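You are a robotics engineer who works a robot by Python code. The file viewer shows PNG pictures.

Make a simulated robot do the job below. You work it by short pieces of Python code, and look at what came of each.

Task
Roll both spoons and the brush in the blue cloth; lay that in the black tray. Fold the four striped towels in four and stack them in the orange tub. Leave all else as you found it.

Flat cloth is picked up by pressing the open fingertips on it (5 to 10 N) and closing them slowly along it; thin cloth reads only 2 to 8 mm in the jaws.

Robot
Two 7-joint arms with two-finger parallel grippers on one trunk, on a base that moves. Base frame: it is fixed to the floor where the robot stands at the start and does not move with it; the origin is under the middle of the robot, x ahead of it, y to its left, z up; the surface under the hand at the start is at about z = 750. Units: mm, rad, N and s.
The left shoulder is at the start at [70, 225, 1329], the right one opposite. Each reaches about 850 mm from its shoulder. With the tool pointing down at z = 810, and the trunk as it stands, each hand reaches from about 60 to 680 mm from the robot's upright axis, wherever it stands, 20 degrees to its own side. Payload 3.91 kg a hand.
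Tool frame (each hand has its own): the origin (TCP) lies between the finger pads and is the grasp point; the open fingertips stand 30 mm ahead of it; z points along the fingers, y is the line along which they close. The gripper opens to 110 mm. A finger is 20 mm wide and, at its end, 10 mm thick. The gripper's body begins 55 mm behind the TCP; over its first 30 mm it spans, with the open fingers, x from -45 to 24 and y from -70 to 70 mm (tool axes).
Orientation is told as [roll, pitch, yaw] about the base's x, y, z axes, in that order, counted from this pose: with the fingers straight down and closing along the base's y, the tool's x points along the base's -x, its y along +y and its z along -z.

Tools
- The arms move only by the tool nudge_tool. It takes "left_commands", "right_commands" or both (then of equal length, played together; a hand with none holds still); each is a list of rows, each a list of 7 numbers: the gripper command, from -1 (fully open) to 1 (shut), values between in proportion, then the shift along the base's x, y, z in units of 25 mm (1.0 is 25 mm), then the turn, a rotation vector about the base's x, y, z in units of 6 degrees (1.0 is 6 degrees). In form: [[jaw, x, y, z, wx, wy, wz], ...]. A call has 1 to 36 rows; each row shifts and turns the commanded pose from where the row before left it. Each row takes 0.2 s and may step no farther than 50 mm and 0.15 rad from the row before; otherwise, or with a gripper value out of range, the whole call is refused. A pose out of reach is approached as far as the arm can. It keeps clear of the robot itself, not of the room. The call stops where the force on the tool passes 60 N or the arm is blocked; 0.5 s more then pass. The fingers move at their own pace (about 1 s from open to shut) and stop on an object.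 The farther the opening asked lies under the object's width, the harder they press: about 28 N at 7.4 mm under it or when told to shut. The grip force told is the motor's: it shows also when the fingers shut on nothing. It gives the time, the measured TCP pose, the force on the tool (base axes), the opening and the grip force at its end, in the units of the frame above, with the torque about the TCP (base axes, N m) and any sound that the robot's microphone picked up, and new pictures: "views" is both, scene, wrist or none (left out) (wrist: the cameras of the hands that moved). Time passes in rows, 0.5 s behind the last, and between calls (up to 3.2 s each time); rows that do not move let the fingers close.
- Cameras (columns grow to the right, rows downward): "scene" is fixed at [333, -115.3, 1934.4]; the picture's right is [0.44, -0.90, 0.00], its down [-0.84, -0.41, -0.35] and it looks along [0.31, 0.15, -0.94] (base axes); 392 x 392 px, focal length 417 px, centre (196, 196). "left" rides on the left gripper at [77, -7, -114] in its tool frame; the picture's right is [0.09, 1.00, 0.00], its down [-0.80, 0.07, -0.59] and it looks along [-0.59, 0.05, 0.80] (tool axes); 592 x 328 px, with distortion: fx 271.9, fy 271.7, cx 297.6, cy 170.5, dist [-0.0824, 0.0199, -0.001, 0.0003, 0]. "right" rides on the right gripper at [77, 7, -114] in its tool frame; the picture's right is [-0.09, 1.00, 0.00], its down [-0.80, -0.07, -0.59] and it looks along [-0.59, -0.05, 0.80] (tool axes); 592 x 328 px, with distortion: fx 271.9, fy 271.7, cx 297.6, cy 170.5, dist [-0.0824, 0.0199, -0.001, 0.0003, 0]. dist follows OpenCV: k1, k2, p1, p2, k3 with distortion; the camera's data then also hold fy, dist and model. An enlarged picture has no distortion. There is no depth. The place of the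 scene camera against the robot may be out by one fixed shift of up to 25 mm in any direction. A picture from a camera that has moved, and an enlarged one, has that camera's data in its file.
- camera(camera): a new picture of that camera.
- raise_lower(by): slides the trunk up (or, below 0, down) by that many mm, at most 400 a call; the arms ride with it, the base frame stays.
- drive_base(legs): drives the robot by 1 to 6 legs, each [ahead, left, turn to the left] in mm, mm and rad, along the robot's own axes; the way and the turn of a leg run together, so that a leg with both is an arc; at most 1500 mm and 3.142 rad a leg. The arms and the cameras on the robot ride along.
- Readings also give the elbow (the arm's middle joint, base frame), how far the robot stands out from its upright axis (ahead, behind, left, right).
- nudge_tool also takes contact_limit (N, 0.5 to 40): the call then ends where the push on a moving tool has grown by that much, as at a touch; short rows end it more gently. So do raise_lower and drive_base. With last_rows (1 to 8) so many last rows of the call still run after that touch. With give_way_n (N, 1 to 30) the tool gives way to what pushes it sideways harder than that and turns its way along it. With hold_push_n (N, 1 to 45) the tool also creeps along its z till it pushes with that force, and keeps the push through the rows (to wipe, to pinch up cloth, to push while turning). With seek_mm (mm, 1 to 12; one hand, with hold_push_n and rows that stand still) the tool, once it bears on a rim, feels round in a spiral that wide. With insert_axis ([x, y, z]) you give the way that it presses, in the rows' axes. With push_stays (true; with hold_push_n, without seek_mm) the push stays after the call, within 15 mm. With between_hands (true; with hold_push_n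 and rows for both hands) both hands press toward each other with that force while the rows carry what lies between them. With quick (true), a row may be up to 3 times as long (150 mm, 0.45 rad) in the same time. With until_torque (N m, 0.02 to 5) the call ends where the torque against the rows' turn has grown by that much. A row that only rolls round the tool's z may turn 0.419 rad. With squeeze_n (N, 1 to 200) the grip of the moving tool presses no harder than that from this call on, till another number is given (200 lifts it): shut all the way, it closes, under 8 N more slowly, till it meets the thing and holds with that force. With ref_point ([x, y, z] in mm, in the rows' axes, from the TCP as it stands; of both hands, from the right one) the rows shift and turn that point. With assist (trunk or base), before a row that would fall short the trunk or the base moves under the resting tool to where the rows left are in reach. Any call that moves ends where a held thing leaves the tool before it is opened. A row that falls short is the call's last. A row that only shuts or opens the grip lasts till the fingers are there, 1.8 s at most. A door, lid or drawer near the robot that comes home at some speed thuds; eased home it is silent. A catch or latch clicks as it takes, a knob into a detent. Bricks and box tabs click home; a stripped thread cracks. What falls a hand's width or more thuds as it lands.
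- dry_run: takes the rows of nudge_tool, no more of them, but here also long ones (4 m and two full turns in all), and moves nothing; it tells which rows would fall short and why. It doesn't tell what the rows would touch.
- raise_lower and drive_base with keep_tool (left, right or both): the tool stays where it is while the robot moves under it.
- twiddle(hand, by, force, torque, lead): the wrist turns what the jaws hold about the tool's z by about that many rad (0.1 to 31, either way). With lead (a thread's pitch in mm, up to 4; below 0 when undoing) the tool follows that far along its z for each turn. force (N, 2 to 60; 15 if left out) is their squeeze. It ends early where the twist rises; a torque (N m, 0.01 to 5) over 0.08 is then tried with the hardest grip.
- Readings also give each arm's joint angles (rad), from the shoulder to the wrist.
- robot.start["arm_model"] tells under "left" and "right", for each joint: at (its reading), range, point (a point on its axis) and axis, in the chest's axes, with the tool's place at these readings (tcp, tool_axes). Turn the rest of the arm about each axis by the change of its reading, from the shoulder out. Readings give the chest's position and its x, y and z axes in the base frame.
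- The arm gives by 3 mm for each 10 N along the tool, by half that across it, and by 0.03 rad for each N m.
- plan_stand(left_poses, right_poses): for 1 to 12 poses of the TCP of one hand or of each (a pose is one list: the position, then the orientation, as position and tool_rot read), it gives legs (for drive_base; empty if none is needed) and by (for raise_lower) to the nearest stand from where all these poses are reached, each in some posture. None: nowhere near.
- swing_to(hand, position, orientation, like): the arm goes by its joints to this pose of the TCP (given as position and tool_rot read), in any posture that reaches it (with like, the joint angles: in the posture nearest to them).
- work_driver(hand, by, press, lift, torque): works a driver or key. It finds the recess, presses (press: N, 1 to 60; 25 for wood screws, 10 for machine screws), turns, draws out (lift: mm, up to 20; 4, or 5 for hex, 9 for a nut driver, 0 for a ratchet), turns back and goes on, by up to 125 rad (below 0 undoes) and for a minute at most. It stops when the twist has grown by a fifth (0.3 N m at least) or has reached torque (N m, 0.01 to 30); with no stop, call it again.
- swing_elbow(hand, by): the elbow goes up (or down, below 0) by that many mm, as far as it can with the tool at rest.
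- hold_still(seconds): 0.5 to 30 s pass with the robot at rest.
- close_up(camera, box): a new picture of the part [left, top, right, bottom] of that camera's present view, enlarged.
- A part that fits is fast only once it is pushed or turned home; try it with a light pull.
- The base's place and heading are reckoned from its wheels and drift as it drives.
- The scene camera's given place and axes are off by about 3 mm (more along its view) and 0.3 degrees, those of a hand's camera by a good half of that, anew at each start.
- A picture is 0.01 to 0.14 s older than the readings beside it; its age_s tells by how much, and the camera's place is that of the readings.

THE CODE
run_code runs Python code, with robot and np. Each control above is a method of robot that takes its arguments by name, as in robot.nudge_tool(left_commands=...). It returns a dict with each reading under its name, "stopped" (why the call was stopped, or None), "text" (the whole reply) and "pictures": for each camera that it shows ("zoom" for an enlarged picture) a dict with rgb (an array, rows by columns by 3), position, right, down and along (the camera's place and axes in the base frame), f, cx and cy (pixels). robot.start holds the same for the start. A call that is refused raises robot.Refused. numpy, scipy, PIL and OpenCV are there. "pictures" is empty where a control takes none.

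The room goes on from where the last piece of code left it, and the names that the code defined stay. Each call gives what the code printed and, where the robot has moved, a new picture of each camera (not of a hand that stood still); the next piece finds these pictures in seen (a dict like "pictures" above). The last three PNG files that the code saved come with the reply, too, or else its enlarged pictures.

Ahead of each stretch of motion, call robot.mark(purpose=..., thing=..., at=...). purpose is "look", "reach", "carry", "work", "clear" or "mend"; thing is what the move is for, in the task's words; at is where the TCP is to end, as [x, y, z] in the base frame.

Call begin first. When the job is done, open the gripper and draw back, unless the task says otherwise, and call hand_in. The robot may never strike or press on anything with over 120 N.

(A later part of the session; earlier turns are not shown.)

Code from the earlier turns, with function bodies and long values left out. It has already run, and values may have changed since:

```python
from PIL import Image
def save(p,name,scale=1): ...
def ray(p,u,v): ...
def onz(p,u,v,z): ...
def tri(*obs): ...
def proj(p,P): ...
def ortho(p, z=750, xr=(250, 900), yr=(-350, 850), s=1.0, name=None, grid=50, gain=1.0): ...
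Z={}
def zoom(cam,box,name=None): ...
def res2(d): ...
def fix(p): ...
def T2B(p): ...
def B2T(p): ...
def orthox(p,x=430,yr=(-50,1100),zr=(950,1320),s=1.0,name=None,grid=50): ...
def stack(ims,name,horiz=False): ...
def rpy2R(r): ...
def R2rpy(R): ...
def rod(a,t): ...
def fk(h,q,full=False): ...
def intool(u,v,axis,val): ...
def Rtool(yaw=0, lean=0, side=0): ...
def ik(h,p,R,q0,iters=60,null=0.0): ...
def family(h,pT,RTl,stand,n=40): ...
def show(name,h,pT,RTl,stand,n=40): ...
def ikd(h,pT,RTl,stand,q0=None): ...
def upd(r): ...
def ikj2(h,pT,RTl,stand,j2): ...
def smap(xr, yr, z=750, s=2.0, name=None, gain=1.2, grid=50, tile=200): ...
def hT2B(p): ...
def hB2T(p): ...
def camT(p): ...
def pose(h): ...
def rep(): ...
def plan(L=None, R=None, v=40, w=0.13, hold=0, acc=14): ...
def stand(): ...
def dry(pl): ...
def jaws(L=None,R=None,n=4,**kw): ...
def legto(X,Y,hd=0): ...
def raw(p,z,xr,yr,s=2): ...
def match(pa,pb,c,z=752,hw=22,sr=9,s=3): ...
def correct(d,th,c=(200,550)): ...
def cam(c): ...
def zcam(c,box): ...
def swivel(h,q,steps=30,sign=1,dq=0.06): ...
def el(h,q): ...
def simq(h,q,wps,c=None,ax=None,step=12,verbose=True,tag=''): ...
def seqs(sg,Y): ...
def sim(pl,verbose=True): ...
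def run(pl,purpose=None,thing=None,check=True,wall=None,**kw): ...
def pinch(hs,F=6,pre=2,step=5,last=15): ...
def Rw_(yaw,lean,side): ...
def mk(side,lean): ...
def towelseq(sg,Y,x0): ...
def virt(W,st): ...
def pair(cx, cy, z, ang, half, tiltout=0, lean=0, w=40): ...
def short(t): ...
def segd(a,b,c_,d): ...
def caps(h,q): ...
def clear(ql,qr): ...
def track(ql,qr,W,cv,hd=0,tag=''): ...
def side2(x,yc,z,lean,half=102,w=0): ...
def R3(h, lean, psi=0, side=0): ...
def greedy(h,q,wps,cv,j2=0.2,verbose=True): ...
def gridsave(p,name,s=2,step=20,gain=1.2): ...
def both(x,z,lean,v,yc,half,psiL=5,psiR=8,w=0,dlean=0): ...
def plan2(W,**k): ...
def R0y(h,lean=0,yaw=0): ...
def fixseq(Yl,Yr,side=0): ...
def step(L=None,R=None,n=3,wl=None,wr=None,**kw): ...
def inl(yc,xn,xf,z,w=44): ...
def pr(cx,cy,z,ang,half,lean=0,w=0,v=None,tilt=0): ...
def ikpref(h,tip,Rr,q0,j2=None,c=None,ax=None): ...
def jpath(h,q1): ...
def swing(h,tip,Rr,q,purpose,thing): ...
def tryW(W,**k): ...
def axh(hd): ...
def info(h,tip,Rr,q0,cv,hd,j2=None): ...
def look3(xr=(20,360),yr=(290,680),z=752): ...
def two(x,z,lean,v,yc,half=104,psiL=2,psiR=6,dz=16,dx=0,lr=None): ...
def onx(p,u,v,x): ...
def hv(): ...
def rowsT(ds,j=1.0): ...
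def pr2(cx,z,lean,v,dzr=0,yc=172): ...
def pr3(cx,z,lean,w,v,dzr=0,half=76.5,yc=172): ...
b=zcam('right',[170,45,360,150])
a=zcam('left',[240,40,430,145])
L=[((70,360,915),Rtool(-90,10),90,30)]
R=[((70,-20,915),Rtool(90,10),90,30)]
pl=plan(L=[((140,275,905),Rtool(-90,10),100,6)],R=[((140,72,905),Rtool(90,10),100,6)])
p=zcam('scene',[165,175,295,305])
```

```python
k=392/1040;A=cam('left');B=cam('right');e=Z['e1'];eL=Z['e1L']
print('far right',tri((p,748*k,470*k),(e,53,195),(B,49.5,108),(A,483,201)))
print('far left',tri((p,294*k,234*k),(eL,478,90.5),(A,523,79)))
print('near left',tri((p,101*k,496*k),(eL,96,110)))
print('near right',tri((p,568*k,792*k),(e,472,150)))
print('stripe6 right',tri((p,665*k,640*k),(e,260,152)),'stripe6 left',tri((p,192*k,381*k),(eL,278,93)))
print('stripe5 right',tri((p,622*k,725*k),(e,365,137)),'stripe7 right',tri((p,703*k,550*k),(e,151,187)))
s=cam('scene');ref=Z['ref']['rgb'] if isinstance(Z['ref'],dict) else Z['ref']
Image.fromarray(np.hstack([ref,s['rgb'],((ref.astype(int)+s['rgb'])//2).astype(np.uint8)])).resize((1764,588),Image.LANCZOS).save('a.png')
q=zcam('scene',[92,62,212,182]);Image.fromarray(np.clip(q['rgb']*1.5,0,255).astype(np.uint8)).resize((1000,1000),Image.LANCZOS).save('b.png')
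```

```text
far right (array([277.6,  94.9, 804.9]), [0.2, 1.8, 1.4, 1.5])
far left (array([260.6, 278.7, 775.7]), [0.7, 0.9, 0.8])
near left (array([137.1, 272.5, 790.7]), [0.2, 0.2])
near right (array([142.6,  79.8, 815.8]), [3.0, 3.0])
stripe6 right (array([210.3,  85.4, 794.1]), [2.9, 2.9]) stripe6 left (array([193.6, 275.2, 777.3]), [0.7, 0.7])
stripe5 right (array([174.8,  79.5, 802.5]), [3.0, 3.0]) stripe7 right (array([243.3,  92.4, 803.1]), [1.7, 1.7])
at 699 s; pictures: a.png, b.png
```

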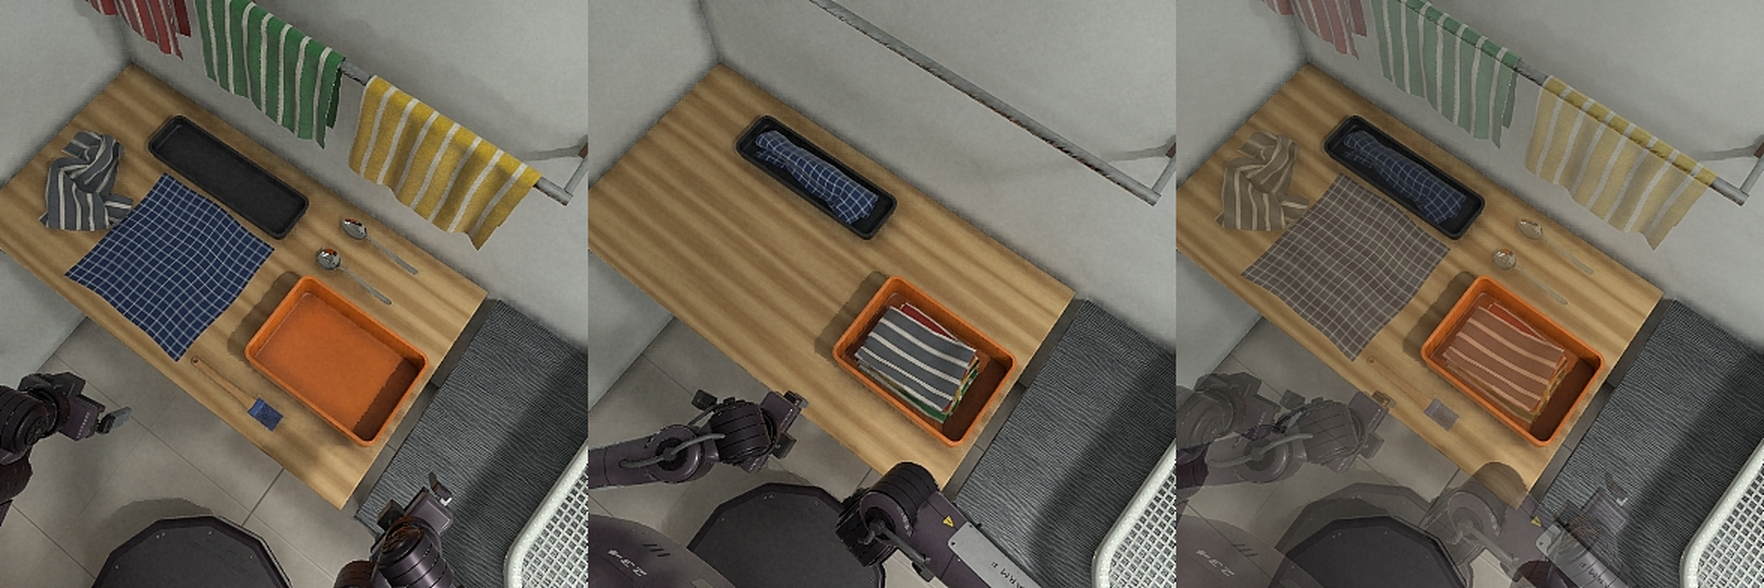

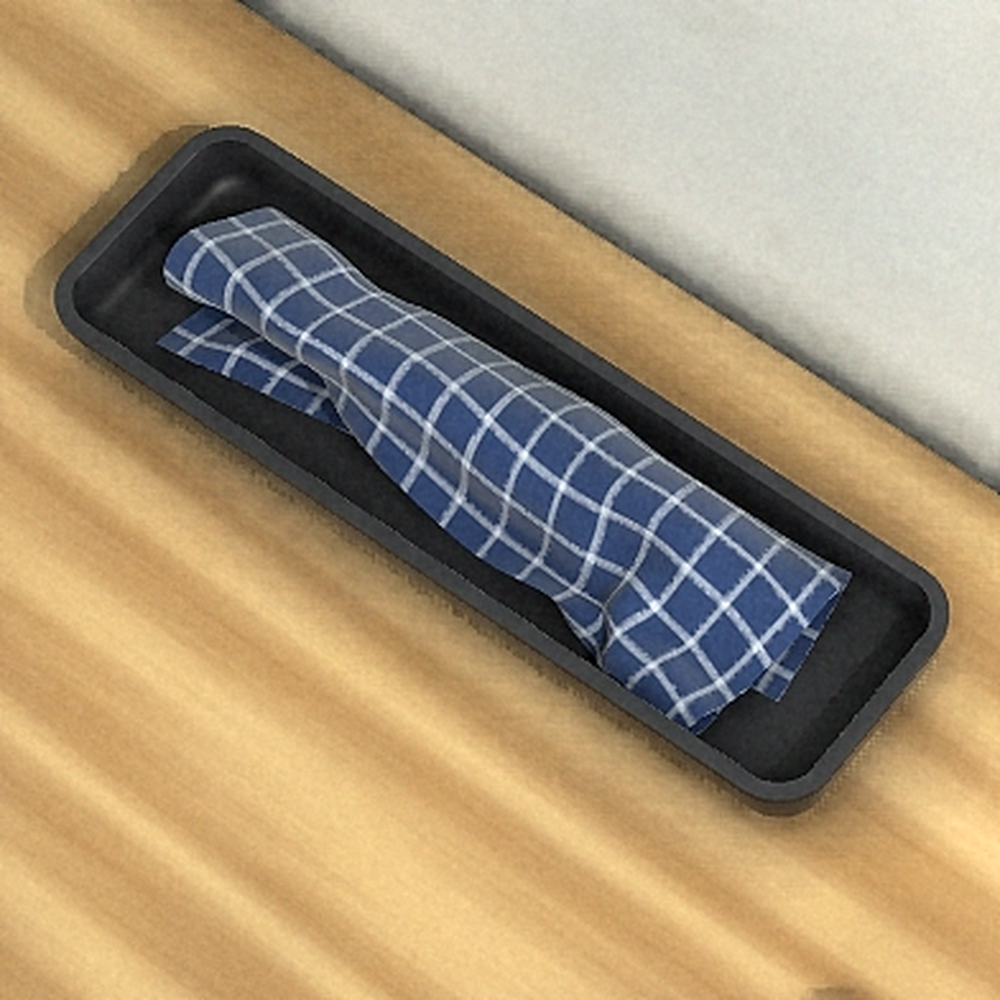

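Request:
hand_in()

```text
Handed in.
```

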